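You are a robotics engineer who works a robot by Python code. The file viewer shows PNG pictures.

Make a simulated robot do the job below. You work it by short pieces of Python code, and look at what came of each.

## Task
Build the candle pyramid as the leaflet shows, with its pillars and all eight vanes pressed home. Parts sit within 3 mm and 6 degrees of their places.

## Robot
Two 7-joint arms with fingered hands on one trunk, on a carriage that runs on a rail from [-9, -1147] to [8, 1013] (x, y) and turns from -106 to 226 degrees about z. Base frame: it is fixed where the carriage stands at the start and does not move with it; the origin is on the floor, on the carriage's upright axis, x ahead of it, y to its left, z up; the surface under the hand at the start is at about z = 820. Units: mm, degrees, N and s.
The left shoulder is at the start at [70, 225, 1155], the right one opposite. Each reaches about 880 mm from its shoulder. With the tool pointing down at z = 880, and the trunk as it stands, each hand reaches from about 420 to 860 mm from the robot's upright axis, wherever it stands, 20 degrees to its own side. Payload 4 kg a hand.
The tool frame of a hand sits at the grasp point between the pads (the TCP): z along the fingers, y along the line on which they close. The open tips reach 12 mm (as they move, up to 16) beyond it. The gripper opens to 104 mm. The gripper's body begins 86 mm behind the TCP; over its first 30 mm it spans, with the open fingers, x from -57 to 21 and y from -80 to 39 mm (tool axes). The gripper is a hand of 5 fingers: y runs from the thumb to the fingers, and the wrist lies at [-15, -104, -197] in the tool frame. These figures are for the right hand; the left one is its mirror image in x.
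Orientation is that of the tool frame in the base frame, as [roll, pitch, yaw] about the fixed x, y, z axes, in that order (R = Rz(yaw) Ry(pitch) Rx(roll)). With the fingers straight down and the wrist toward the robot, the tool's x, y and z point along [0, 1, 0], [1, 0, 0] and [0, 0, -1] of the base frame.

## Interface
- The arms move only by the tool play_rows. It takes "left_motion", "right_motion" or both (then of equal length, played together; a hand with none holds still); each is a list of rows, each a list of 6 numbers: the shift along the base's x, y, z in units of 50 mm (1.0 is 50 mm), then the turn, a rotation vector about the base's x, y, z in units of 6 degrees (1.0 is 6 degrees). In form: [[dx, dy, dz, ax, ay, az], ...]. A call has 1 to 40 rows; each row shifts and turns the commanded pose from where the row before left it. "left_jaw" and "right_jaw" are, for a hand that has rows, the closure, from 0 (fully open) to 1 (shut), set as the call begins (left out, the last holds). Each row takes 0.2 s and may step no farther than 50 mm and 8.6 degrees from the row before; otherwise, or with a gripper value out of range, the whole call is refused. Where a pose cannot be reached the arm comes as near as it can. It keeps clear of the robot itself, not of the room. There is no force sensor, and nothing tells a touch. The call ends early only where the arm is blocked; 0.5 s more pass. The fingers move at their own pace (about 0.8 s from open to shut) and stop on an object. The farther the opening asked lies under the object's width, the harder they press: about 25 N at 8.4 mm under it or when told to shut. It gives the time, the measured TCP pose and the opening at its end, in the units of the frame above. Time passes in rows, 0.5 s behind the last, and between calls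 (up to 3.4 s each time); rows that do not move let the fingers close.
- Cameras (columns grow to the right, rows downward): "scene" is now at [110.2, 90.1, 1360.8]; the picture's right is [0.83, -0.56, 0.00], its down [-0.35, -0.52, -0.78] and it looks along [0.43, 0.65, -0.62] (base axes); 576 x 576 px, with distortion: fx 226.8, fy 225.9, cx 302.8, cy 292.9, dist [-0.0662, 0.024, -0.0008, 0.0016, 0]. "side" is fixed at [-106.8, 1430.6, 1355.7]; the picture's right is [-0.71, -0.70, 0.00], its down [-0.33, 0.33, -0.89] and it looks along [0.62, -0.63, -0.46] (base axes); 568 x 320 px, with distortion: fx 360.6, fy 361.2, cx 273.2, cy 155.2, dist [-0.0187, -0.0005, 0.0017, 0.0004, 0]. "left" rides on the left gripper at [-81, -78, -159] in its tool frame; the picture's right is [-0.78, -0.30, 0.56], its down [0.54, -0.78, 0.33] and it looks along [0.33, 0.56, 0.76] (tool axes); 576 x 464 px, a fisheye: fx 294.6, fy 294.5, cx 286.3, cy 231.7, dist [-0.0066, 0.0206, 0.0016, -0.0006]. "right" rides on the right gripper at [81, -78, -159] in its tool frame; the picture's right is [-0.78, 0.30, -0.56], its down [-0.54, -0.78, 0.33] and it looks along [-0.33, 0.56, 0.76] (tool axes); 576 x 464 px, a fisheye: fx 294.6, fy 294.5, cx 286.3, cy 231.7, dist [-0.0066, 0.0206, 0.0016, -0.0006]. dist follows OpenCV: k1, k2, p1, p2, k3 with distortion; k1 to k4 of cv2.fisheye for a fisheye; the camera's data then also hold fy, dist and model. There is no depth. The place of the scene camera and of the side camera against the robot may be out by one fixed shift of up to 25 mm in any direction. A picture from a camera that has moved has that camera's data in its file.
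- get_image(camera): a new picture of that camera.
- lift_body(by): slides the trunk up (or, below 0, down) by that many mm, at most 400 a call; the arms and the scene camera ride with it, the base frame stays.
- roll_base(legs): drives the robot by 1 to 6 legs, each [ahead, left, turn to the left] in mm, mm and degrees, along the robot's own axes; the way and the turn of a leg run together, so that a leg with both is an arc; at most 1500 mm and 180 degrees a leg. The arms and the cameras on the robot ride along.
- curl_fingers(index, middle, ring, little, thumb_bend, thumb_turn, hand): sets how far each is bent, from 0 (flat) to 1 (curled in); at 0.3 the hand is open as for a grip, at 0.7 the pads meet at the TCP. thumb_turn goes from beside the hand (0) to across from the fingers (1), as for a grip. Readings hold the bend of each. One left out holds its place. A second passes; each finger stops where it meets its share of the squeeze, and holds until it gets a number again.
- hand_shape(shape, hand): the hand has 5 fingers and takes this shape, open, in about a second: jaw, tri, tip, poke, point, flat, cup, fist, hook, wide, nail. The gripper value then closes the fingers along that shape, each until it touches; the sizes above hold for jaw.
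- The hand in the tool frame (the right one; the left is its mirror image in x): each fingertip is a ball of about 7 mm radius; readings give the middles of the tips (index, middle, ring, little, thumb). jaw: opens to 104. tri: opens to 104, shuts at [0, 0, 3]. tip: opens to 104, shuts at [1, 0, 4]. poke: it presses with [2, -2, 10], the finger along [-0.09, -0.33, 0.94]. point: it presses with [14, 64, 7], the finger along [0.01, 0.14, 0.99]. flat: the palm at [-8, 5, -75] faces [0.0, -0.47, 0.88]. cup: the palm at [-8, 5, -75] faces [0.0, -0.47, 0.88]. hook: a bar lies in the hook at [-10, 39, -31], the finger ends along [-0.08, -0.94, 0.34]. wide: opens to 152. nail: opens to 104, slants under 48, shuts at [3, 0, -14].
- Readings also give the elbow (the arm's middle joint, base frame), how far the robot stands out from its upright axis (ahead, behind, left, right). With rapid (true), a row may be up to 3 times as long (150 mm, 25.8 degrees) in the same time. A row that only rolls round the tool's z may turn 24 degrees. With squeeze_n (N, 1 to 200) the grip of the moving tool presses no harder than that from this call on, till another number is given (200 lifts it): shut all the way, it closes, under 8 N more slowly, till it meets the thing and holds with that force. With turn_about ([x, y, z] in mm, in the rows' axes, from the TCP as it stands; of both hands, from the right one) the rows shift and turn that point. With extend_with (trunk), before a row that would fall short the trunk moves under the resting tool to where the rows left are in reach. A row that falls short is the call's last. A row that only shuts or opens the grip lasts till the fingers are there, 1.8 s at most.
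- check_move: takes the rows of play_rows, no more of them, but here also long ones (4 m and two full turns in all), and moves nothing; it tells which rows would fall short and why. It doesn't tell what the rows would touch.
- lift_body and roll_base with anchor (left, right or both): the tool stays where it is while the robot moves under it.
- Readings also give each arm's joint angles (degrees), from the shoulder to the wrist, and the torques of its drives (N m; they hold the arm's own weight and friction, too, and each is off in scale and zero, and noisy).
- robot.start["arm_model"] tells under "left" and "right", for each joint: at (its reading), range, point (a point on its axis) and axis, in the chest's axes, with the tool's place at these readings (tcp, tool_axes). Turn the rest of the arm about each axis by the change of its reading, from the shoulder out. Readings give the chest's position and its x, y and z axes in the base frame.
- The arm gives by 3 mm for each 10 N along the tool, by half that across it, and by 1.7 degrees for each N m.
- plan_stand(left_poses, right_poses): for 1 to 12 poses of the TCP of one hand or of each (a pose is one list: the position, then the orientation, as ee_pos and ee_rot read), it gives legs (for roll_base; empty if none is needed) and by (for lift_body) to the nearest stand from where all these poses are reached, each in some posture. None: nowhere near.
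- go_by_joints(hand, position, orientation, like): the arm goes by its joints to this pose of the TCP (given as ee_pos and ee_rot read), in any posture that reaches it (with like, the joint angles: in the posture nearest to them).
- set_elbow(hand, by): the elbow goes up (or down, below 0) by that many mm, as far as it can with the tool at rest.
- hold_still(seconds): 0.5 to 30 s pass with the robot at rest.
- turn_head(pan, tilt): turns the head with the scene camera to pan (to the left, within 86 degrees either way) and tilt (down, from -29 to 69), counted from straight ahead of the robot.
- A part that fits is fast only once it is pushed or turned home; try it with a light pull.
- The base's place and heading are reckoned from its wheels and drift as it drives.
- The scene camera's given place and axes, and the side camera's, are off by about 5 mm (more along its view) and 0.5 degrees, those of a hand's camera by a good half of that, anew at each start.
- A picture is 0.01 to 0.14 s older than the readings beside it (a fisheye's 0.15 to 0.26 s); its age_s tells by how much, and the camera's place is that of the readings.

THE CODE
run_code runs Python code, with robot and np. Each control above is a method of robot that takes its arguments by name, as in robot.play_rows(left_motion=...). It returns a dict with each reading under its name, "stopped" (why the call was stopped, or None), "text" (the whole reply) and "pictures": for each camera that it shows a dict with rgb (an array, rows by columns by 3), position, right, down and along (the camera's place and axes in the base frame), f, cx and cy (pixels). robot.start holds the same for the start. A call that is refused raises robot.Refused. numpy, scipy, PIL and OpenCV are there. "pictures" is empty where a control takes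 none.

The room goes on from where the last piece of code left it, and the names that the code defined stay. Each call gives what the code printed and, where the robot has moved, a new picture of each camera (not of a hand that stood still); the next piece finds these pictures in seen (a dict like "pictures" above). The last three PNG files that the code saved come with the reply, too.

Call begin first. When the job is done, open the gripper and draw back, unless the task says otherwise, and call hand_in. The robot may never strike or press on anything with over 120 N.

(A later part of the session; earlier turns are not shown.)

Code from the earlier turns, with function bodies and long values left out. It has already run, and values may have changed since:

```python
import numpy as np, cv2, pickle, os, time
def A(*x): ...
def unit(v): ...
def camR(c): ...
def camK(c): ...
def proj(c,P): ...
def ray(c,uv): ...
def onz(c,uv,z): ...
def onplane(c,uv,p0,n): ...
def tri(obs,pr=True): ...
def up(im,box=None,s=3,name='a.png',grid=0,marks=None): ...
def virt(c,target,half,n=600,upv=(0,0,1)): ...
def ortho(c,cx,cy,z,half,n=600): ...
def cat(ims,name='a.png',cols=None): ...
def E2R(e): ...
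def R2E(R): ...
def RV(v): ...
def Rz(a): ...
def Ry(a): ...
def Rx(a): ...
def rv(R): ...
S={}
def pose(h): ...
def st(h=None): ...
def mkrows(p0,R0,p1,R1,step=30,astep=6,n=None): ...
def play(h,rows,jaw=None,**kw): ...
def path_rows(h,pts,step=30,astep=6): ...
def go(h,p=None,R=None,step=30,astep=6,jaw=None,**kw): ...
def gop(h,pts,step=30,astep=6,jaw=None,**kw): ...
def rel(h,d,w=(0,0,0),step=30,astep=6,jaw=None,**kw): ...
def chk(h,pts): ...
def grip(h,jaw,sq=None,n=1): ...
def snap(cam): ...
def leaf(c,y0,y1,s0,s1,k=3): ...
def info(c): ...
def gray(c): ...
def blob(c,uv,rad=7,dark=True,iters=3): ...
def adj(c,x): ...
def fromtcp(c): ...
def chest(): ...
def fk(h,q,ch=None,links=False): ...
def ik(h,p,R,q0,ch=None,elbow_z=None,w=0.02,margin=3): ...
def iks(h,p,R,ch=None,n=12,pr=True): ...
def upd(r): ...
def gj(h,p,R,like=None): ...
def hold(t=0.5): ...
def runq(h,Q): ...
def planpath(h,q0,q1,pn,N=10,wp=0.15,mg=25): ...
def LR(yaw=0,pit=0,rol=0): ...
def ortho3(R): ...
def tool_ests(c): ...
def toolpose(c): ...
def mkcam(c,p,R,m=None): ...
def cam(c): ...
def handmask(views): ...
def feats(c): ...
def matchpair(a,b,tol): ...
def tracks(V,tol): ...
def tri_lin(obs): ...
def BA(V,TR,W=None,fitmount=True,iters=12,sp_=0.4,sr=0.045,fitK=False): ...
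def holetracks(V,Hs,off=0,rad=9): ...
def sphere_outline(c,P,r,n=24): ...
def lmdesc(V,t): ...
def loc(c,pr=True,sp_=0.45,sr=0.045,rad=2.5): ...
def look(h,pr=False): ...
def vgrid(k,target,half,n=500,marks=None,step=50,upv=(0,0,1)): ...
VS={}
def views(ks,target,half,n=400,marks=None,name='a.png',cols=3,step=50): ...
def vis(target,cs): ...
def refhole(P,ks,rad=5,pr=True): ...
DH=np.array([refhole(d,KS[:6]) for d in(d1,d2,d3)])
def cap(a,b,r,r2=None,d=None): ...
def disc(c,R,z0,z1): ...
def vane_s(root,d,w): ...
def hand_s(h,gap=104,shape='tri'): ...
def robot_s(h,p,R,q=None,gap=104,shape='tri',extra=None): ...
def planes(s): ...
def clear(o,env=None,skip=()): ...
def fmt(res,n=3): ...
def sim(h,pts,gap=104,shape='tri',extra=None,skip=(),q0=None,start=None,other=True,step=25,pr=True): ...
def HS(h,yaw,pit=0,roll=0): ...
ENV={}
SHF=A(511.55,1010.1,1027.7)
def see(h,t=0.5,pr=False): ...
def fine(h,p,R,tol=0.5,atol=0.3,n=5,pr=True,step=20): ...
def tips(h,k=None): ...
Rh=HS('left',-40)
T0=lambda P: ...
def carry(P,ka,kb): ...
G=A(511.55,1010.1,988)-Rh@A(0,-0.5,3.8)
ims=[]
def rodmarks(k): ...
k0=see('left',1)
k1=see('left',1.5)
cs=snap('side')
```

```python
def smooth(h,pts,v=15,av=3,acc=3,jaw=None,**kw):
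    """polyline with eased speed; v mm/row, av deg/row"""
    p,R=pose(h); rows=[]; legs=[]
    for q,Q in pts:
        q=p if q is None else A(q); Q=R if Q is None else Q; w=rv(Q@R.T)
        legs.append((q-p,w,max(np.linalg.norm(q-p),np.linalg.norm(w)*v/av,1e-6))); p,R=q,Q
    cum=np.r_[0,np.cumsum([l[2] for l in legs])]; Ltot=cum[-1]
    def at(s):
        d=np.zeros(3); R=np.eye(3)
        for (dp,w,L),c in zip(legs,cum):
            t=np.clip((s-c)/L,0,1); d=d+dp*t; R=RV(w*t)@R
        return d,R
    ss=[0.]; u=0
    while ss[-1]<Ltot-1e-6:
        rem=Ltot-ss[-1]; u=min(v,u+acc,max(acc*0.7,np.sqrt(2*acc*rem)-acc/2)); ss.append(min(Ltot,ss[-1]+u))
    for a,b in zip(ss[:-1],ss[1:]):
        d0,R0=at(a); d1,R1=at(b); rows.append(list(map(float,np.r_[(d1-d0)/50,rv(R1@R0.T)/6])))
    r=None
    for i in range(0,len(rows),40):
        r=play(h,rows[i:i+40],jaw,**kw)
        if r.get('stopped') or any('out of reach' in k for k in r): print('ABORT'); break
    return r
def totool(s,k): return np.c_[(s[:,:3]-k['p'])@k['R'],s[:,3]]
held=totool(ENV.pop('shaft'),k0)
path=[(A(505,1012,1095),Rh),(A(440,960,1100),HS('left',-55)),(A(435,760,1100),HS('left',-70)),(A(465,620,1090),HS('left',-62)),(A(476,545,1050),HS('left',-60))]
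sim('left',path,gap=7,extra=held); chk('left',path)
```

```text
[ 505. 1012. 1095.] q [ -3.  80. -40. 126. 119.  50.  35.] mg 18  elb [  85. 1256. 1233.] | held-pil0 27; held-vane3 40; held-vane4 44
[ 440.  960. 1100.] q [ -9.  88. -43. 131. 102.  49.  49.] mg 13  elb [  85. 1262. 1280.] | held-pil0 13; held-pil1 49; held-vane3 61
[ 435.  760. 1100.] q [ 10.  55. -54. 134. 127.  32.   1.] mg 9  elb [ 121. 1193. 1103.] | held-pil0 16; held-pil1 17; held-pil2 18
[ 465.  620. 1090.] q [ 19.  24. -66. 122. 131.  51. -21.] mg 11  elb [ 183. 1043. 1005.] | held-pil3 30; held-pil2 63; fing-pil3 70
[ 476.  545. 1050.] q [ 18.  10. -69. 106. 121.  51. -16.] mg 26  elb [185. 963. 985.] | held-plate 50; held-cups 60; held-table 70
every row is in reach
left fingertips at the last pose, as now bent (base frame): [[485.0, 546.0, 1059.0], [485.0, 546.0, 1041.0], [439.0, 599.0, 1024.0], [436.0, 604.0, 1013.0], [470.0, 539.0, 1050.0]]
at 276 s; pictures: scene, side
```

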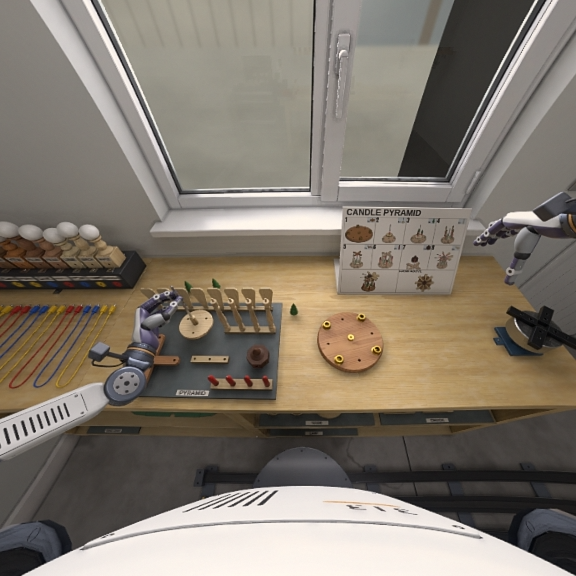

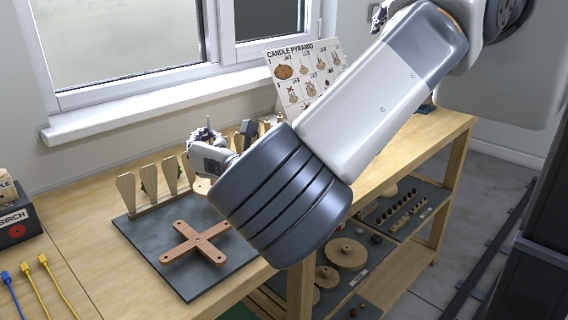

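```python
path=[(A(505,1015,1095),Rh),(A(428,1000,1095),HS('left',-58)),(A(422,740,1095),HS('left',-72)),(A(465,620,1085),HS('left',-62)),(A(476,545,1050),HS('left',-60))]
q,w=sim('left',path,gap=7,extra=held); r=chk('left',path)
if w>20 and 'every row is in reach' in r['text']:
    smooth('left',path,v=15,av=2.5); k1=see('left',1,True); st('left')
    up(k1,(130,200,400,430),3,'a.png',marks=proj(k1,carry(np.vstack([SHF,DH]),k0,k1)))
```

```text
[ 505. 1015. 1095.] q [ -3.  81. -40. 125. 119.  50.  36.] mg 19  elb [  85. 1256. 1236.] | held-pil0 28; held-vane3 40; held-vane4 44
[ 428. 1000. 1095.] q [-12.  96. -45. 126.  91.  54.  66.] mg 18  elb [  92. 1262. 1325.] | held-pil0 30; held-vane3 64; held-vane4 66
[ 422.  740. 1095.] q [  9.  53. -56. 134. 127.  31.  -2.] mg 9  elb [ 121. 1183. 1090.] | held-pil0 29; held-pil1 29; held-pil2 30
[ 465.  620. 1085.] q [ 17.  23. -66. 121. 130.  49. -21.] mg 11  elb [ 177. 1041. 1002.] | held-pil3 49; held-hub 76; fing-pil3 76
[ 476.  545. 1050.] q [ 17.  10. -68. 106. 121.  50. -17.] mg 26  elb [181. 962. 983.] | held-plate 50; held-cups 60; held-table 70
every row is in reach
left fingertips at the last pose, as now bent (base frame): [[485.0, 546.0, 1059.0], [485.0, 546.0, 1041.0], [439.0, 599.0, 1024.0], [436.0, 604.0, 1013.0], [470.0, 539.0, 1050.0]]
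loc 121 left 197 med 0.25 [-0.29  0.82  0.54 -0.01 -0.06  0.01]
left [476.1, 542.9, 1050.8] [20.7, 89.9, -39.7] gap 3.9 q [17.5, 9.5, -68.6, 105.5, 120.9, 49.7, -16.4] elb [184.7, 961.0, 985.5]
at 288 s; pictures: scene, left, side, a.png
```

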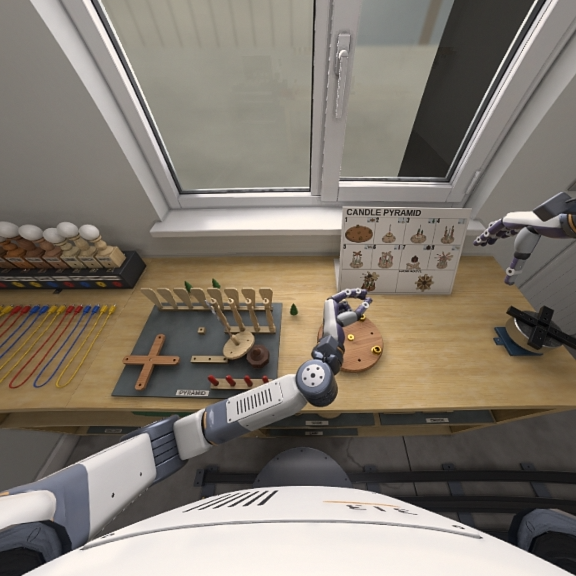

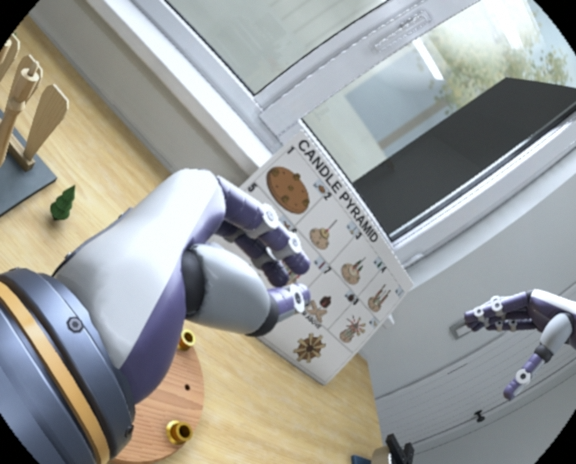

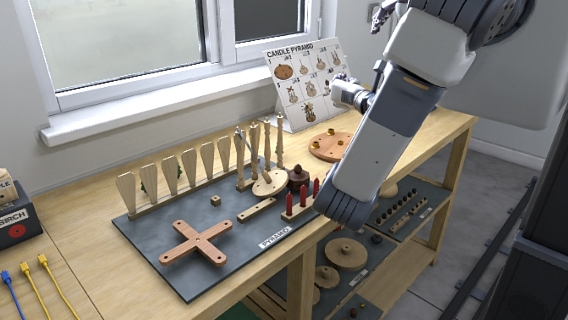

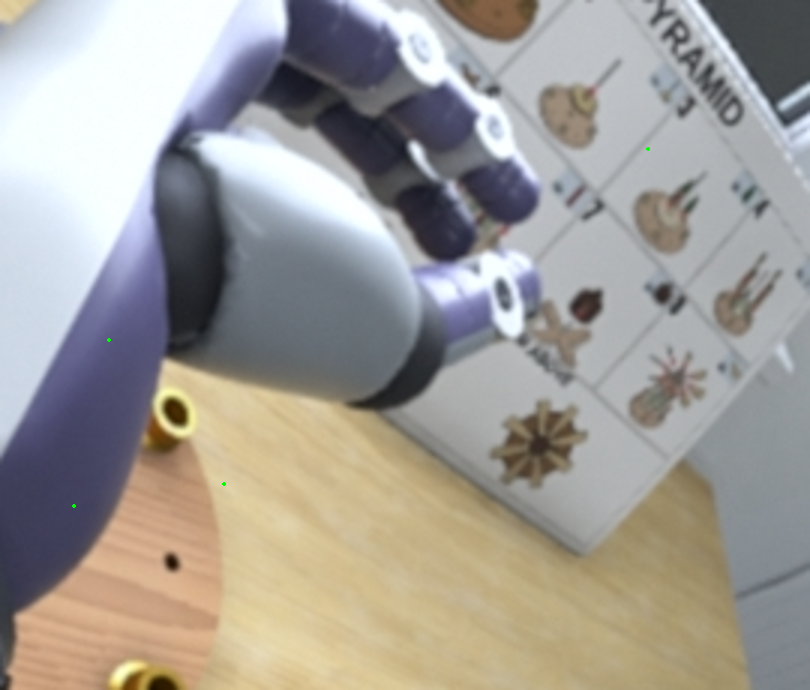

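```python
MISHAPS=['shaft slipped out of the left hand during the first carry and fell about 10 cm onto the tray']
cs=snap('side'); cc=snap('scene')
up(cs,(190,100,350,240),6,'a.png',grid=20); up(cc,(190,270,300,400),7,'b.png',grid=20)
```

```text
at 288 s; pictures: a.png, b.png
```

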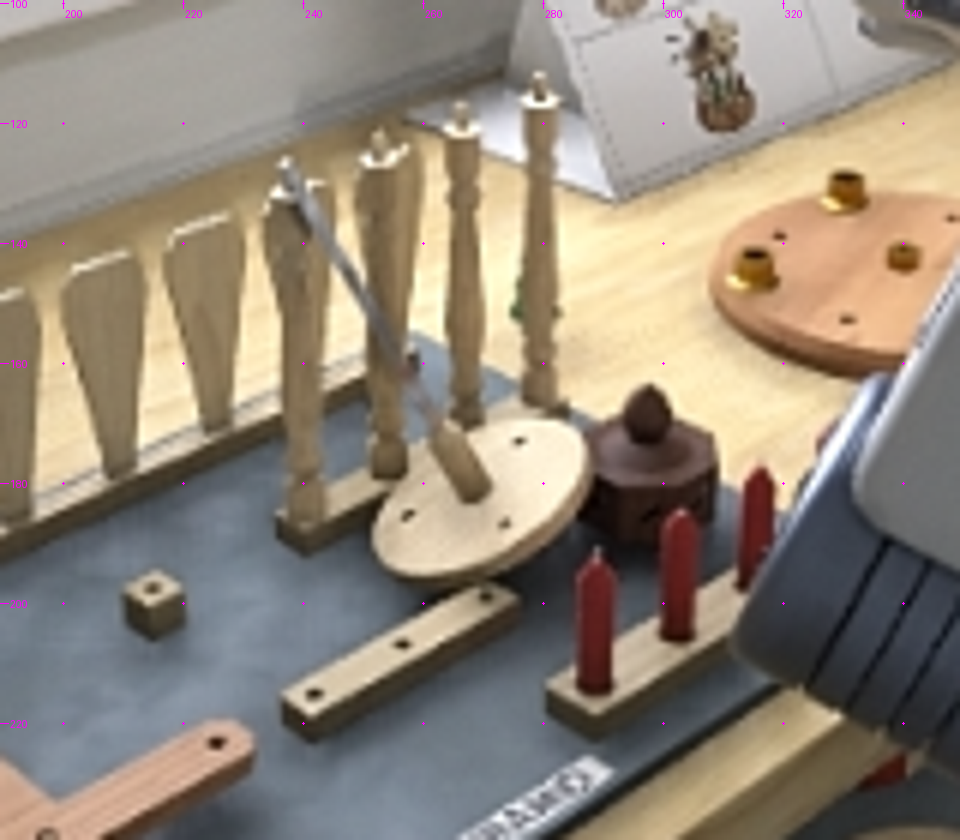

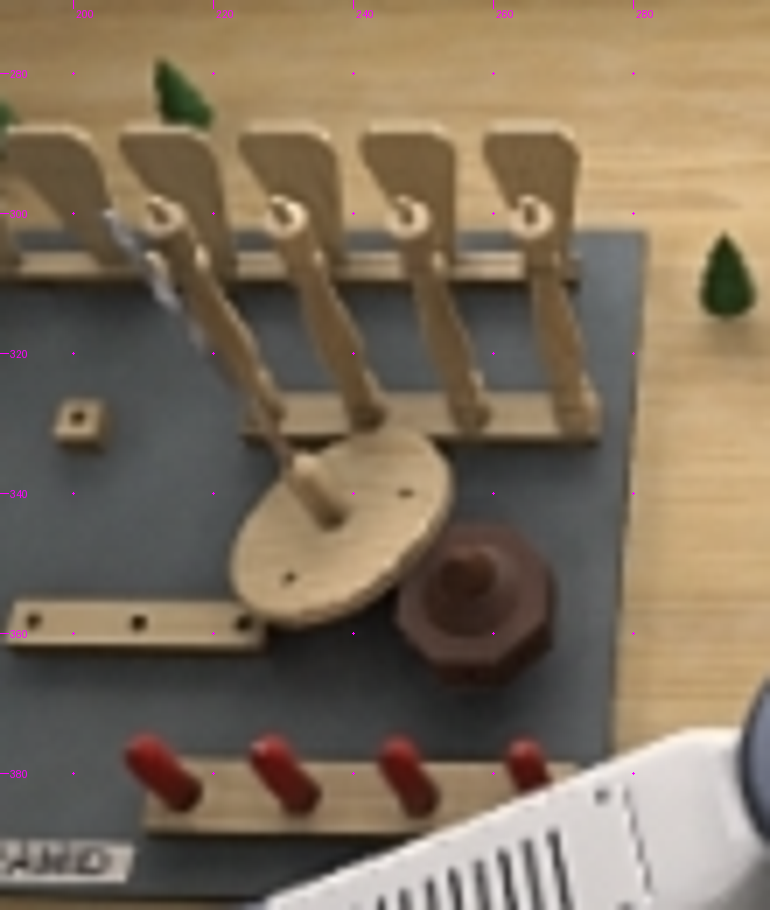

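```python
ENV['shaft']=np.vstack([cap((450,880,835),(500,950,1000),12),disc((452,882),52,828,875)])
path=[(A(470,560,1130),HS('left',-60)),(A(480,800,1160),HS('left',-70)),(A(500,1150,1160),HS('left',-45))]
q,w=sim('left',path,gap=7); r=chk('left',path)
assert w>30 and 'every row' in r['text']
smooth('left',path,v=35,av=6,acc=8); st('left')
vw=[(A(480,600,1080),LR(30)),(A(500,740,1090),LR(45)),(A(540,850,1100),LR(30)),(A(470,880,1100),LR(50,-10))]
q,w=sim('right',[(A(500,400,1100),LR(10))]+vw,gap=104,shape='jaw'); r=chk('right',[(A(500,400,1100),LR(10))]+vw)
```

```text
[ 470.  560. 1130.] q [ 21.  10. -67. 119. 134.  58. -31.] mg 25  elb [204. 965. 992.] | elbow-cand0 96; fore-cand3 108; fore-cand2 109
[ 480.  800. 1160.] q [ 14.  61. -42. 135. 151.  25.  -9.] mg 8  elb [ 132. 1213. 1136.] | fing-pil3 99; palm-pil3 100; palm-pil2 103
[ 500. 1150. 1160.] q [-37.  52.  34. 114. 127.  -9.  23.] mg 9  elb [ -33. 1199. 1137.] | palm-shaft 95; fing-shaft 96; fing-pil1 106
every row is in reach
left fingertips at the last pose, as now bent (base frame): [[509.0, 1155.0, 1168.0], [509.0, 1155.0, 1150.0], [455.0, 1186.0, 1134.0], [450.0, 1189.0, 1123.0], [495.0, 1142.0, 1159.0]]
left [499.8, 1150.6, 1158.2] [-117.2, 89.9, -162.1] gap 3.9 q [-35.9, 51.2, 33.8, 113.3, 121.9, -9.9, 27.0] elb [-31.9, 1193.3, 1130.7]
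[ 500.  400. 1100.] q [ 28.  59. -16. 125.  55. -85.  29.] mg 19  elb [ 175.  185. 1158.] | fing-leaflet 201; fing-sill 225; fing-wall 235
[ 480.  600. 1080.] q [ 42.  34. -39. 127.  44. -94.  30.] mg 15  elb [ 279.  294. 1102.] | fing-pil3 158; fing-pil2 200; fing-leaflet 201
[ 500.  740. 1090.] q [ 52.  15. -50. 112.  43. -92.  23.] mg 19  elb [ 345.  403. 1112.] | fing-pil3 79; fing-pil2 90; fing-pil1 118
[ 540.  850. 1100.] q [ 59.  -4. -56.  91.  29. -93.  38.] mg 19  elb [ 370.  518. 1143.] | fing-pil3 86; fing-pil2 87; thumb-pil3 90
[ 470.  880. 1100.] q [ 53.  -0. -60. 105.  31. -83.  29.] mg 20  elb [ 353.  493. 1111.] | fing-shaft 90; thumb-pil2 92; fing-pil0 94
every row is in reach
right fingertips at the last pose, as now bent (base frame): [[501.0, 929.0, 1107.0], [515.0, 919.0, 1107.0], [528.0, 907.0, 1110.0], [536.0, 894.0, 1129.0], [432.0, 836.0, 1087.0]]
at 293 s; pictures: scene, left, side
```

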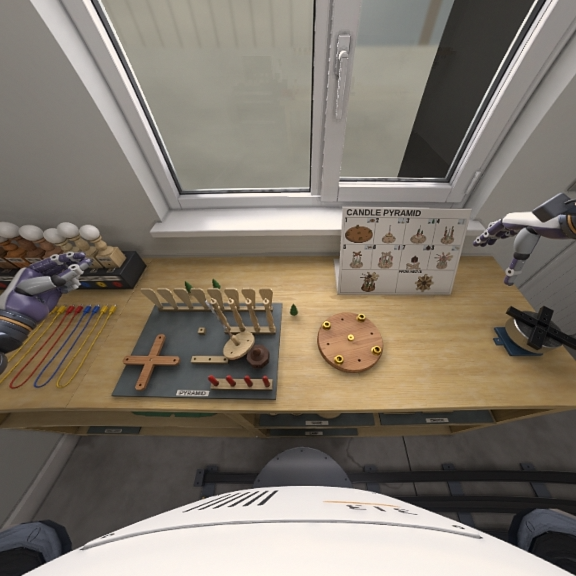

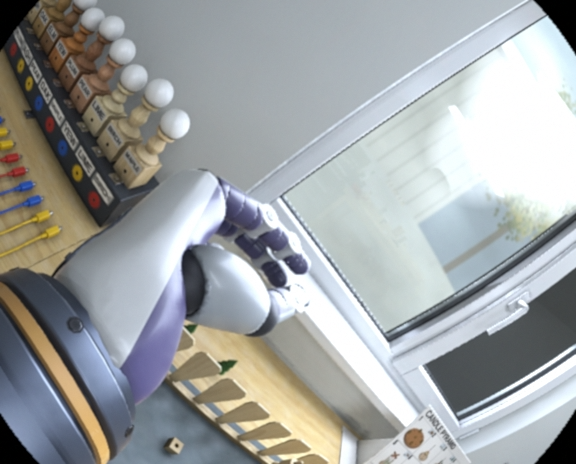

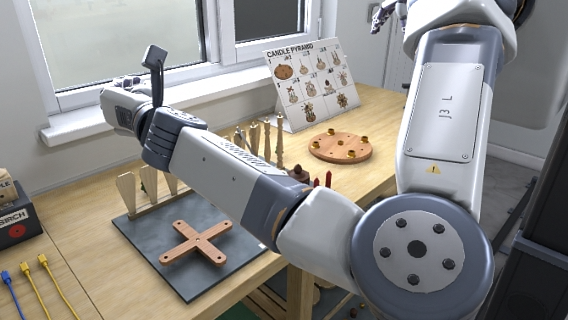

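```python
def run(h,path,gap=None,extra=None,skip=(),minc=15,v=30,av=6,acc=8,pr=True,other=True,**kw):
    shp=S[h+'_shape'] if S[h+'_shape'] in('tri','tip','nail') else 'jaw'
    q,w=sim(h,path,gap=S[h+'_finger_gap'] if gap is None else gap,shape=shp,extra=extra,skip=skip,pr=pr,other=other)
    r=robot.check_move(**{h+'_motion':path_rows(h,path,200,30)})
    if 'every row is in reach' not in r['text']: raise RuntimeError(r['text'])
    if w<minc: raise RuntimeError('clearance %.1f'%w)
    r=smooth(h,path,v=v,av=av,acc=acc,**kw)
    if r is not None and (r.get('stopped') or any('out of reach' in k for k in r)): raise RuntimeError('move fell short')
    return r
run('left',[(A(500,1180,1180),LR(-10))]); st('left')
upd(robot.hand_shape(shape='tri',hand='right')); grip('right',0.6)
run('right',[(A(500,400,1100),LR(10))],pr=False)
ks=[]
for w in vw:
    run('right',[w],pr=False); ks.append(see('right',pr=True))
views(ks,A(470,900,900),130,560,cols=2)
```

```text
[ 500. 1180. 1180.] q [-47.  90.  60. 103.  91. -65.   3.] mg 19  elb [  91. 1265. 1309.] | fing-vane0 199; fing-vane1 208; palm-vane0 220
left [499.6, 1180.7, 1181.5] [179.8, -0.1, 80.0] gap 3.9 q [-43.3, 89.4, 56.3, 103.3, 90.5, -65.6, 3.1] elb [88.2, 1262.7, 1306.8]
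loc 124 right 123 med 0.37 [ 0.28 -0.05  0.29 -0.04 -0.03 -0.  ]
loc 125 right 104 med 0.38 [ 0.35  0.28 -0.35  0.02 -0.01  0.01]
loc 126 right 57 med 0.33 [ 0.5  -0.25  0.48 -0.04 -0.02  0.01]
loc 127 right 26 med 0.51 [-0.08 -0.07 -0.12 -0.03  0.01  0.03]
at 312 s; pictures: scene, right, left, side, a.png
```

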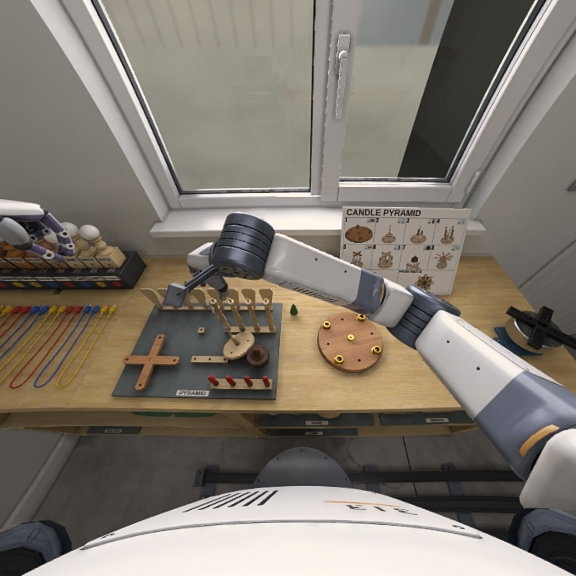

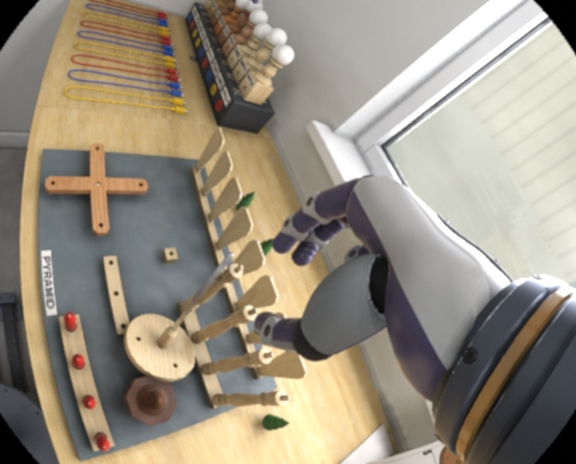

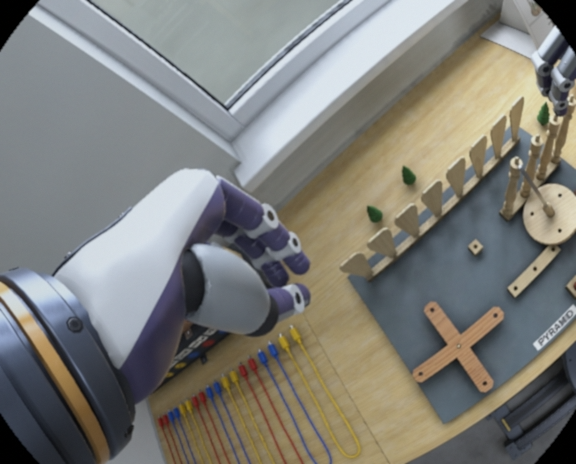

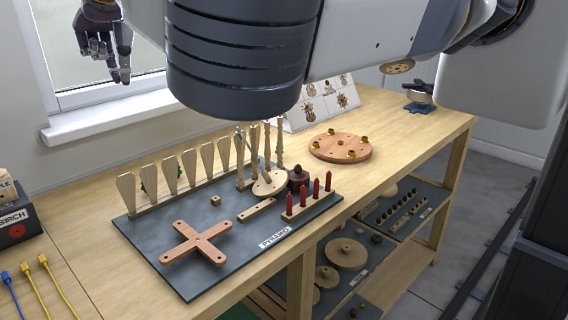

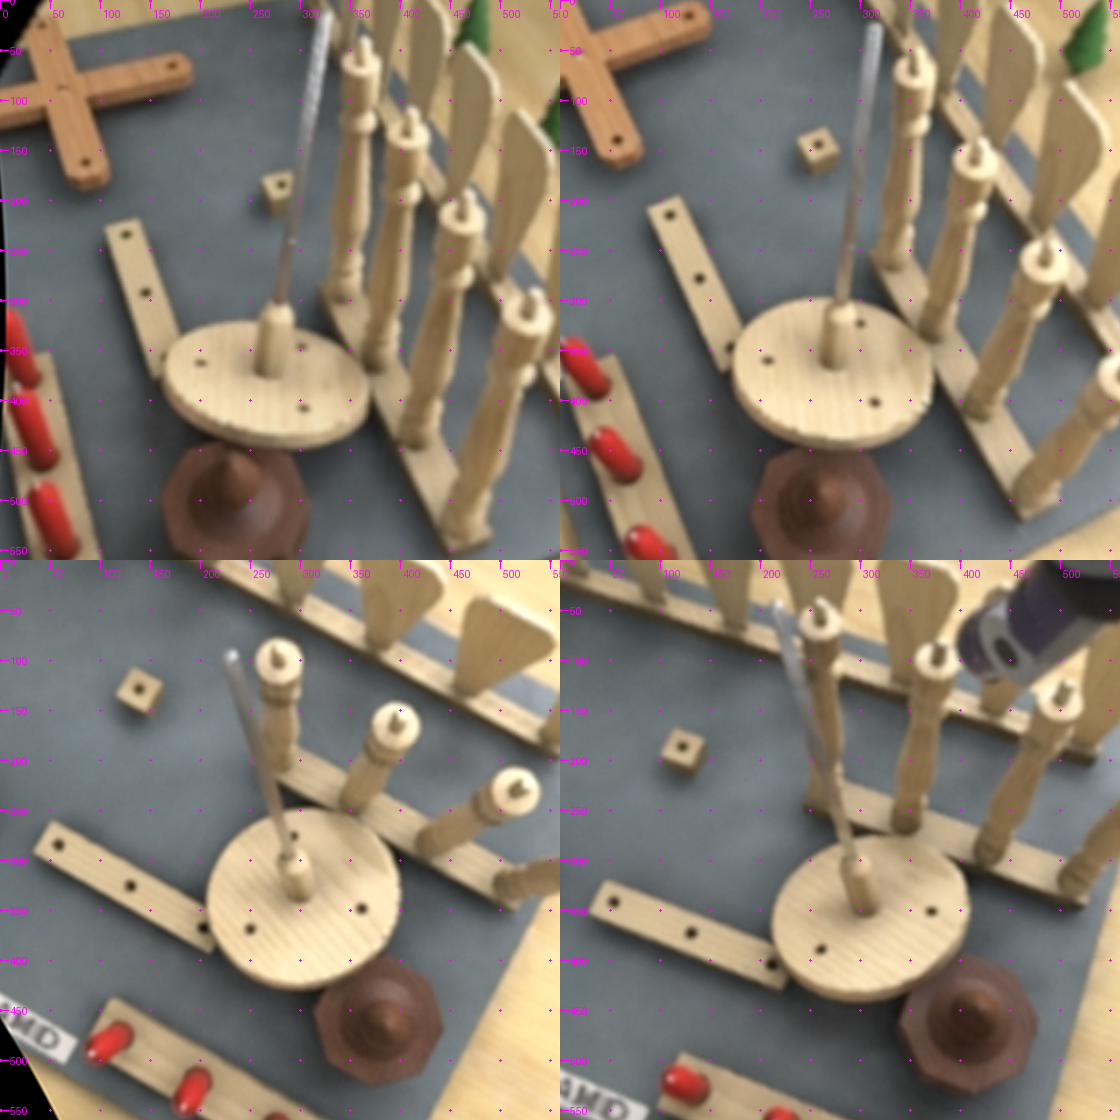

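```python
def tv(*o): return tri([(VS[i],u) for i,u in o])
top=tv((0,(327,15)),(1,(314,29)),(2,(231.5,96)),(3,(217,45)))
h1=tv((0,(200.5,363)),(1,(208,360.5)),(2,(250,369.5)),(3,(260.5,389)))
h2=tv((0,(304,408.5)),(1,(314.5,402.5)),(2,(362,349)),(3,(371.5,351)))
h3=tv((0,(302,346.5)),(1,(301,323.5)),(2,(294,276)))
dc=(h1+h2+h3)/3; ax=unit(top-dc); n=unit(np.cross(h2-h1,h3-h1)); print(dc,ax,n,np.linalg.norm(top-dc),np.degrees(np.arccos(ax[2])),np.degrees(np.arctan2(ax[1],ax[0])))
def ring(c,axis,r,n=16):
    a=unit(np.cross(axis,[1,0.01,0])); b=np.cross(axis,a); t=np.linspace(0,2*np.pi,n,endpoint=False); return c+r*(np.outer(np.cos(t),a)+np.outer(np.sin(t),b))
for o in[((0,(362,40)),(1,(353,54)),(2,(277,92)),(3,(261,42))),((0,(412,113)),(1,(420,141)),(2,(396,159)),(3,(379,86))),((0,(466,193)),(1,(489,242)),(2,(520,231)),(3,(507,126)))]: tv(*o)
blk=tv((0,(281,184.5)),(1,(258,145)),(2,(139.5,129)),(3,(122.5,187)))
views(ks,dc+ax*15,62,560,cols=2,marks=np.vstack([ring(dc,ax,48,32),ring(dc,ax,8),ring(dc+ax*30,ax,8)]))
```

```text
tri [ 503.6   936.42 1011.77] res [-0.84  0.51  1.84 -1.47 -0.32  0.51 -0.04  0.77]
tri [427.   893.36 862.81] res [-0.3   0.11 -0.78  0.01  0.25 -0.83  0.54 -0.02]
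tri [462.67 848.93 868.57] res [-0.82  0.19  0.07  0.01  0.13 -0.53  0.34 -0.22]
tri [481.16 897.2  845.62] res [-0.02  0.13 -0.04 -0.2   0.08  0.04]
[456.94 879.83 859.  ] [0.28 0.33 0.9 ] [0.26 0.33 0.91] 169.46223368984352 25.64690297637595 50.495772860500324
tri [ 514.47  924.7  1005.01] res [-0.81  0.2   2.22 -2.39  1.46  0.43 -1.66  2.27]
tri [ 514.81  878.83 1002.77] res [-2.25  0.32 -1.71  2.02  2.41 -2.12 -0.62 -1.66]
tri [ 512.52  831.57 1005.22] res [-3.07 -0.32 -1.38  2.6   3.28 -3.38 -0.91 -0.71]
tri [ 511.51 1010.03  846.67] res [ 0.03  0.51 -0.06 -0.65 -0.25  0.24  0.32 -0.13]
at 312 s; pictures: a.png
```

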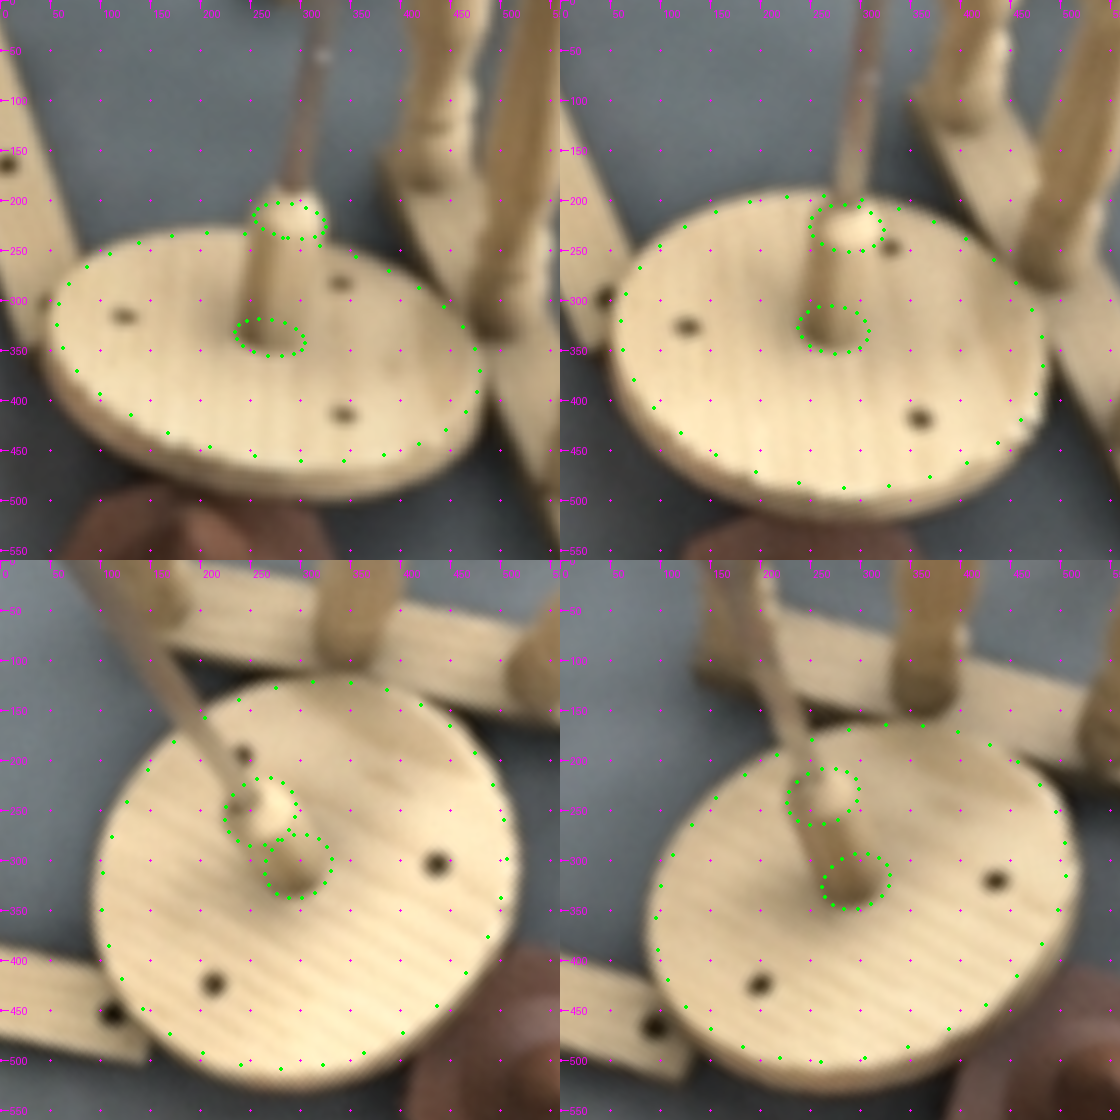

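```python
ax=unit(ax+n)
def frame(ax):
    a=unit(np.cross(ax,[0,1,0])); return np.c_[a,np.cross(ax,a),ax]
def shaft_s(dc,ax):
    F=frame(ax); s=np.vstack([disc((0,0),50,-10,0),cap((0,0,4),(0,0,27),8),cap((0,0,-27),(0,0,168),3)]); return np.c_[s[:,:3]@F.T+dc,s[:,3]]
def rod_s(dc,ax): return cap(dc+ax*42,dc+ax*168,3)
ENV['shaft']=shaft_s(dc,ax)[:-0 or None]
F=frame(ax); s_=disc((0,0),50,-10,0); ENV['shaft']=np.vstack([np.c_[s_[:,:3]@F.T+dc,s_[:,3]],rod_s(dc,ax)])
def axgrip(h,ax,psi,phi):
    """tool frame with the part's axis at (+-sin phi,0,-cos phi); psi= heading of tool y"""
    y=A(np.cos(np.radians(psi)),np.sin(np.radians(psi)),0); y=unit(y-ax*(y@ax)); sg=1 if h=='right' else -1
    a_t=A(sg*np.sin(np.radians(phi)),0,-np.cos(np.radians(phi))); y_t=A(0,1,0)
    return np.c_[ax,y,np.cross(ax,y)]@np.c_[a_t,y_t,np.cross(a_t,y_t)].T
for h,rng,q0 in(('right',range(-60,121,15),[45,20,-50,110,40,-85,25]),('left',range(-150,61,15),[30,40,-20,110,40,-70,25])):
  for psi in rng:
    R=axgrip(h,ax,psi,26); p=dc+ax*20-R@A(0,1.2,3)
    q,e,a,L=ik(h,p,R,q0)
    print(h,psi,np.round(q),'err %.0f'%(e+a),fmt(clear(robot_s(h,p,R,q,30,'tri')),4))
```

```text
right -60 [  55.  -15.  -93.   72.   28. -111.  141.] err 59 fing-shaft 9; thumb-shaft 13; fing-pil1 13; palm-shaft 15
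right -45 [  46.  -18.  -83.   67.   11. -107.  122.] err 24 fing-pil1 4; fing-shaft 9; thumb-shaft 13; palm-pil1 15
right -30 [  49.  -19.  -85.   64.   16. -101.  111.] err 0 fing-pil1 -4; palm-pil1 7; fing-shaft 9; fing-pil2 13
right -15 [ 34. -18. -64.  71.  -5. -97.  83.] err 0 fing-pil1 -12; palm-pil1 -1; fing-shaft 9; fing-pil2 11
right 0 [ 35. -14. -62.  74.   6. -91.  72.] err 0 fing-pil1 -13; palm-pil1 -9; fing-pil2 -5; palm-pil2 -4
right 15 [ 38. -11. -60.  74.  18. -85.  58.] err 0 palm-pil2 -19; fing-pil1 -19; palm-pil1 -15; fing-pil2 -14
right 30 [ 41.  -9. -59.  70.  32. -80.  41.] err 0 palm-pil2 -23; palm-pil1 -19; fing-pil1 -18; fing-pil0 -0
right 45 [ 45. -10. -57.  60.  47. -77.  21.] err 0 palm-pil1 -29; palm-pil2 -20; wrist-pil2 -19; fing-pil1 -18
right 60 [ 50. -15. -56.  44.  61. -78.  -1.] err 0 palm-pil1 -24; wrist-pil2 -18; thumb-pil1 -15; fing-pil1 -15
right 75 [ 60. -18. -70.  23.  87. -76. -21.] err 41 thumb-pil1 -24; palm-pil0 -19; fing-pil0 -19; fing-pil1 -16
right 90 [ 57. -18. -67.  31.  84. -83. -32.] err 36 thumb-pil1 -25; palm-pil0 -24; fing-pil0 -18; fing-pil1 -4
right 105 [ 65. -16. -93.  32. 114. -79. -44.] err 58 thumb-pil1 -27; palm-pil0 -26; fing-pil0 -15; wrist-vane6 -6
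right 120 [ 56. -15. -67.  33.  85. -92. -48.] err 93 thumb-pil1 -28; palm-pil0 -21; wrist-vane5 -18; fing-pil0 -13
left -150 [  69.   12. -116.   33.  135. -112. -135.] err 0 palm-pil1 -24; palm-pil2 -19; thumb-pil1 -9; wrist-vane5 -8
left -135 [  69.    9. -134.   23.  160. -112. -129.] err 0 wrist-vane5 -20; palm-pil1 -18; thumb-pil0 -15; fing-pil2 -14
left -120 [  63.   15. -104.   22.  143. -112. -111.] err 0 wrist-vane4 -28; thumb-pil0 -25; wrist-vane5 -24; palm-pil1 -18
left -105 [  52.   21.  -62.   31.  116. -110.  -90.] err 0 wrist-vane3 -29; wrist-vane4 -28; thumb-pil0 -20; fing-pil1 -18
left -90 [  41.   24.  -37.   42.  103. -107.  -72.] err 0 wrist-vane3 -26; wrist-vane2 -25; palm-pil0 -19; fing-pil1 -19
left -75 [ 34.  28. -32.  53. 105. -98. -57.] err 0 palm-pil0 -21; fing-pil1 -20; fing-pil0 -14; wrist-vane2 -8
left -60 [ 26.  32. -27.  63. 104. -88. -44.] err 0 palm-pil0 -26; fing-pil1 -17; fing-pil0 -16; fing-shaft 9
left -45 [ 19.  35. -22.  73. 101. -79. -30.] err 0 palm-pil0 -24; fing-pil0 -15; fing-pil1 -13; fing-shaft 9
left -30 [ 12.  37. -18.  83.  95. -70. -15.] err 0 palm-pil0 -19; fing-pil0 -19; fing-pil1 -6; fing-shaft 9
left -15 [  6.  37. -15.  92.  86. -63.   2.] err 0 fing-pil0 -19; palm-pil0 -11; fing-pil1 -0; fing-shaft 9
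left 0 [  0.  37. -12. 101.  71. -59.  22.] err 0 fing-pil0 -14; palm-pil0 -3; fing-pil1 5; fing-shaft 9
left 15 [ -3.  34. -10. 108.  54. -61.  44.] err 0 fing-pil0 -10; palm-pil0 6; fing-shaft 9; fing-pil1 10
left 30 [ -4.  29.  -9. 114.  36. -69.  63.] err 0 fing-pil0 -4; fing-shaft 9; thumb-shaft 13; palm-pil0 14
left 45 [ -3.  23. -11. 118.  20. -81.  79.] err 0 fing-pil0 7; fing-shaft 9; thumb-shaft 13; palm-shaft 15
left 60 [ -0.  16. -14. 118.   6. -94.  91.] err 0 fing-shaft 9; thumb-shaft 13; palm-shaft 15; fing-pil0 17
at 312 s; pictures: none, as the robot has not moved
```

```python
run('right',[(A(480,650,1110),LR(30)),(A(500,330,1100),LR(10))],pr=False)
grip('left',0.68,sq=200)
for psi in(60,70,80):
    R=axgrip('left',ax,psi,26); p=dc+ax*20-R@A(0,1.2,3); print(psi,p,R[:,2])
    path=[(A(470,1050,1130),LR(30)),(p-R[:,2]*190+A(-15,0,0),R),(p-R[:,2]*60+A(-6,0,0),R),(p,R)]
    sim('left',path,gap=33); chk('left',path)
```

```text
60 [461.42 887.06 880.12] [ 0.14 -0.52 -0.85]
[ 470. 1050. 1130.] q [-51. 105.  51. 131.  60. -80.  87.] mg 13  elb [ 159. 1248. 1360.] | thumb-shaft 153; fing-shaft 156; fing-pil0 171
[ 421.  985. 1041.] q [-62. 101.  46. 137.  60. -68. 136.] mg 4  elb [ 149. 1255. 1330.] | fing-shaft 82; thumb-shaft 92; fing-pil0 99
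[447. 918. 931.] q [-63. 139.  22. 124.  53. -39. 167.] mg 3 err 33.2 elb [ 315. 1140. 1409.] | fing-shaft 20; thumb-shaft 31; fing-pil0 32
[461. 887. 880.] q [-63. 139.  19. 122.  51. -31. 167.] mg 3 err 95.0 elb [ 315. 1141. 1409.] | fing-shaft 9; thumb-shaft 13; palm-shaft 15
every row is in reach
left fingertips at the last pose, as now bent (base frame): [[480.0, 901.0, 869.0], [464.0, 906.0, 863.0], [429.0, 918.0, 922.0], [418.0, 923.0, 923.0], [452.0, 866.0, 887.0]]
70 [461.54 886.75 880.2 ] [ 0.16 -0.45 -0.88]
[ 470. 1050. 1130.] q [-51. 105.  51. 131.  60. -80.  87.] mg 13  elb [ 159. 1248. 1360.] | thumb-shaft 153; fing-shaft 156; fing-pil0 171
[ 415.  972. 1047.] q [-63. 110.  49. 138.  65. -76. 152.] mg 3  elb [ 194. 1238. 1353.] | fing-shaft 83; thumb-shaft 93; fing-pil0 101
[446. 914. 933.] q [-63. 144.  25. 122.  66. -44. 169.] mg 3 err 37.5 elb [ 331. 1118. 1416.] | fing-shaft 21; thumb-shaft 31; fing-pil0 37
[462. 887. 880.] q [-63. 144.  21. 120.  64. -34. 169.] mg 3 err 96.5 elb [ 331. 1119. 1416.] | fing-shaft 9; thumb-shaft 13; palm-shaft 15
every row is in reach
left fingertips at the last pose, as now bent (base frame): [[477.0, 904.0, 869.0], [460.0, 907.0, 864.0], [427.0, 909.0, 925.0], [415.0, 913.0, 928.0], [456.0, 864.0, 887.0]]
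80 [461.71 886.47 880.25] [ 0.18 -0.37 -0.91]
[ 470. 1050. 1130.] q [-51. 105.  51. 131.  60. -80.  87.] mg 13  elb [ 159. 1248. 1360.] | thumb-shaft 153; fing-shaft 156; fing-pil0 171
[ 413.  957. 1053.] q [-62. 120.  50. 136.  73. -81. 166.] mg 4  elb [ 240. 1212. 1379.] | fing-shaft 84; thumb-shaft 92; fing-pil0 103
[445. 909. 935.] q [-62. 143.  27. 121.  77. -48. 166.] mg 4 err 56.7 elb [ 326. 1122. 1419.] | fing-shaft 22; thumb-shaft 30; fing-pil0 42
[462. 886. 880.] q [-62. 143.  22. 119.  75. -38. 166.] mg 4 err 114.9 elb [ 326. 1124. 1418.] | fing-shaft 9; thumb-shaft 13; palm-shaft 15
every row is in reach
left fingertips at the last pose, as now bent (base frame): [[473.0, 907.0, 869.0], [456.0, 907.0, 865.0], [427.0, 901.0, 928.0], [415.0, 902.0, 932.0], [461.0, 863.0, 886.0]]
at 318 s; pictures: scene, right, left, side
```

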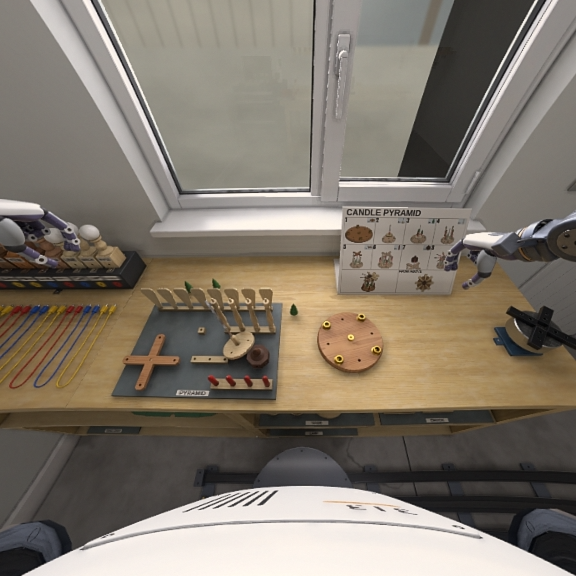

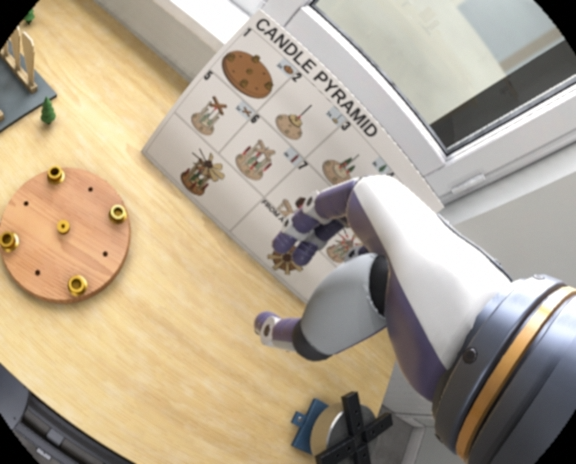

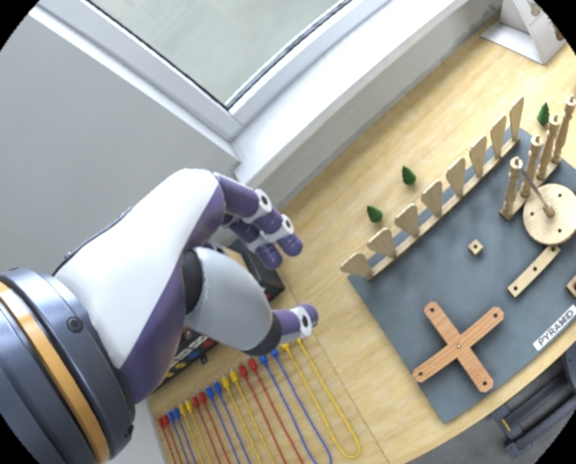

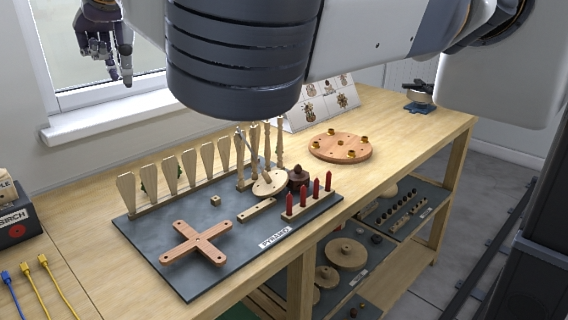

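```python
def posture(h,seed,p=None,R=None):
    p0,R0=pose(h); p=p0 if p is None else A(p); R=R0 if R is None else R
    q,e,a,L=ik(h,p,R,seed); q0=A(S[h+'_joint angles'])
    dev=max(np.linalg.norm(fk(h,q0+t*(q-q0))[0]-(p0+t*(p-p0))) for t in np.linspace(0,1,9))
    print('posture',np.round(q),'err %.1f'%(e+a),'dev %.0f'%dev,'elbow',np.round(L[3]))
    if e+a<1: gj(h,p,R,q); st(h)
posture('left',[10,60,10,105,75,-85,10])
R=axgrip('left',ax,66,26); p=dc+ax*20-R@A(0,1.2,3)
path=[(A(470,1050,1130),LR(30)),(p-R[:,2]*190+A(-15,0,0),R),(p-R[:,2]*60+A(-6,0,0),R),(p,R)]
sim('left',path,gap=33); chk('left',path)
```

```text
posture [ 20.  70.  11. 103.  75. -87.   0.] err 0.0 dev 41 elbow [ 132. 1243. 1203.]
left [498.8, 1180.9, 1180.9] [179.9, 0.0, 80.1] gap 32.9 q [19.9, 70.0, 10.2, 103.2, 75.7, -86.5, 0.4] elb [132.1, 1244.4, 1205.5]
[ 470. 1050. 1130.] q [  32.   60.  -16.  131.   43. -109.   64.] mg 6  elb [ 183. 1215. 1167.] | thumb-shaft 153; fing-shaft 156; fing-pil0 171
[ 417.  977. 1045.] q [  14.   53.  -12.  138.   46. -111.  120.] mg 4  elb [ 142. 1193. 1109.] | fing-shaft 83; thumb-shaft 93; fing-pil0 100
[446. 915. 932.] q [  13.   42.  -31.  126.   25. -100.  121.] mg 6  elb [ 149. 1141. 1055.] | fing-shaft 21; thumb-shaft 31; fing-pil0 35
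[461. 887. 880.] q [ 13.  36. -37. 117.  19. -95. 122.] mg 16  elb [ 155. 1113. 1035.] | fing-shaft 9; thumb-shaft 13; palm-shaft 15
every row is in reach
left fingertips at the last pose, as now bent (base frame): [[479.0, 902.0, 871.0], [462.0, 907.0, 865.0], [428.0, 912.0, 925.0], [416.0, 917.0, 928.0], [455.0, 864.0, 888.0]]
at 321 s; pictures: scene, side
```

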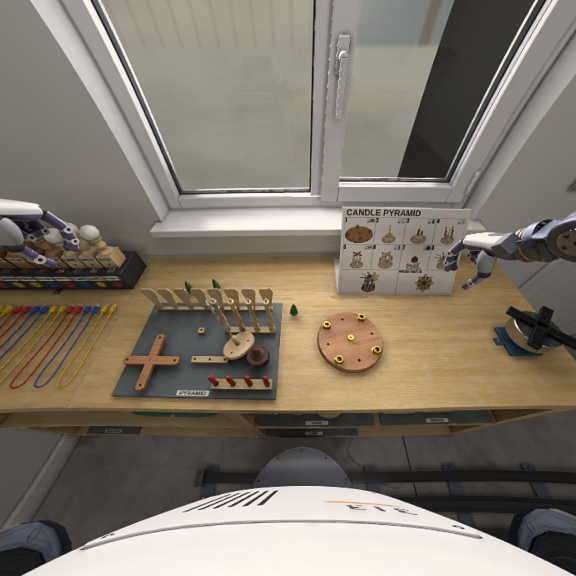

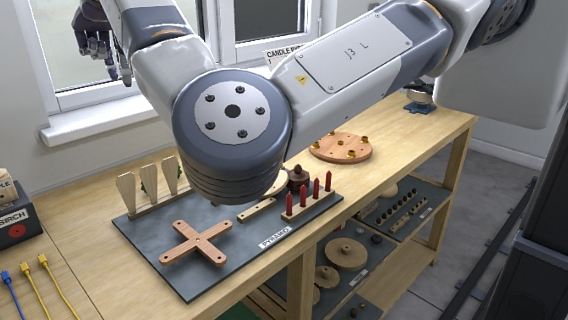

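```python
upd(robot.lift_body(by=60))
path=[(A(470,1080,1040),LR(20)),(p-R[:,2]*130+A(-15,0,0),R),(p-R[:,2]*50+A(-4,0,0),R)]
run('left',path,gap=33); k=see('left',pr=True); st('left')
mk=np.vstack([ring(dc,ax,50,32),ring(dc,ax,8),ring(dc+ax*30,ax,8),dc+ax*170])
up(k,(200,150,480,400),4,'a.png',marks=proj(k,mk))
```

```text
[ 470. 1080. 1040.] q [ -2.  49.  -0. 124.  27. -83.  44.] mg 20  elb [  86. 1181. 1143.] | fing-vane2 131; fing-vane1 134; fing-shaft 136
[426. 949. 993.] q [  -2.   19.   -4.  129.    9. -107.   90.] mg 8  elb [  80. 1034. 1043.] | fing-shaft 54; fing-pil0 65; thumb-shaft 66
[450. 911. 923.] q [ -3.  15. -11. 118.   2. -95.  93.] mg 11  elb [  79. 1007. 1035.] | fing-shaft 17; thumb-shaft 26; fing-pil0 31
loc 128 left 32 med 0.62 [-0.07  0.68  0.22  0.02 -0.01 -0.03]
left [450.0, 912.4, 923.7] [-154.7, 16.6, 166.8] gap 32.9 q [-2.5, 14.4, -10.6, 117.5, 2.1, -95.6, 92.4] elb [79.3, 1004.2, 1033.9]
at 328 s; pictures: scene, right, left, side, a.png
```

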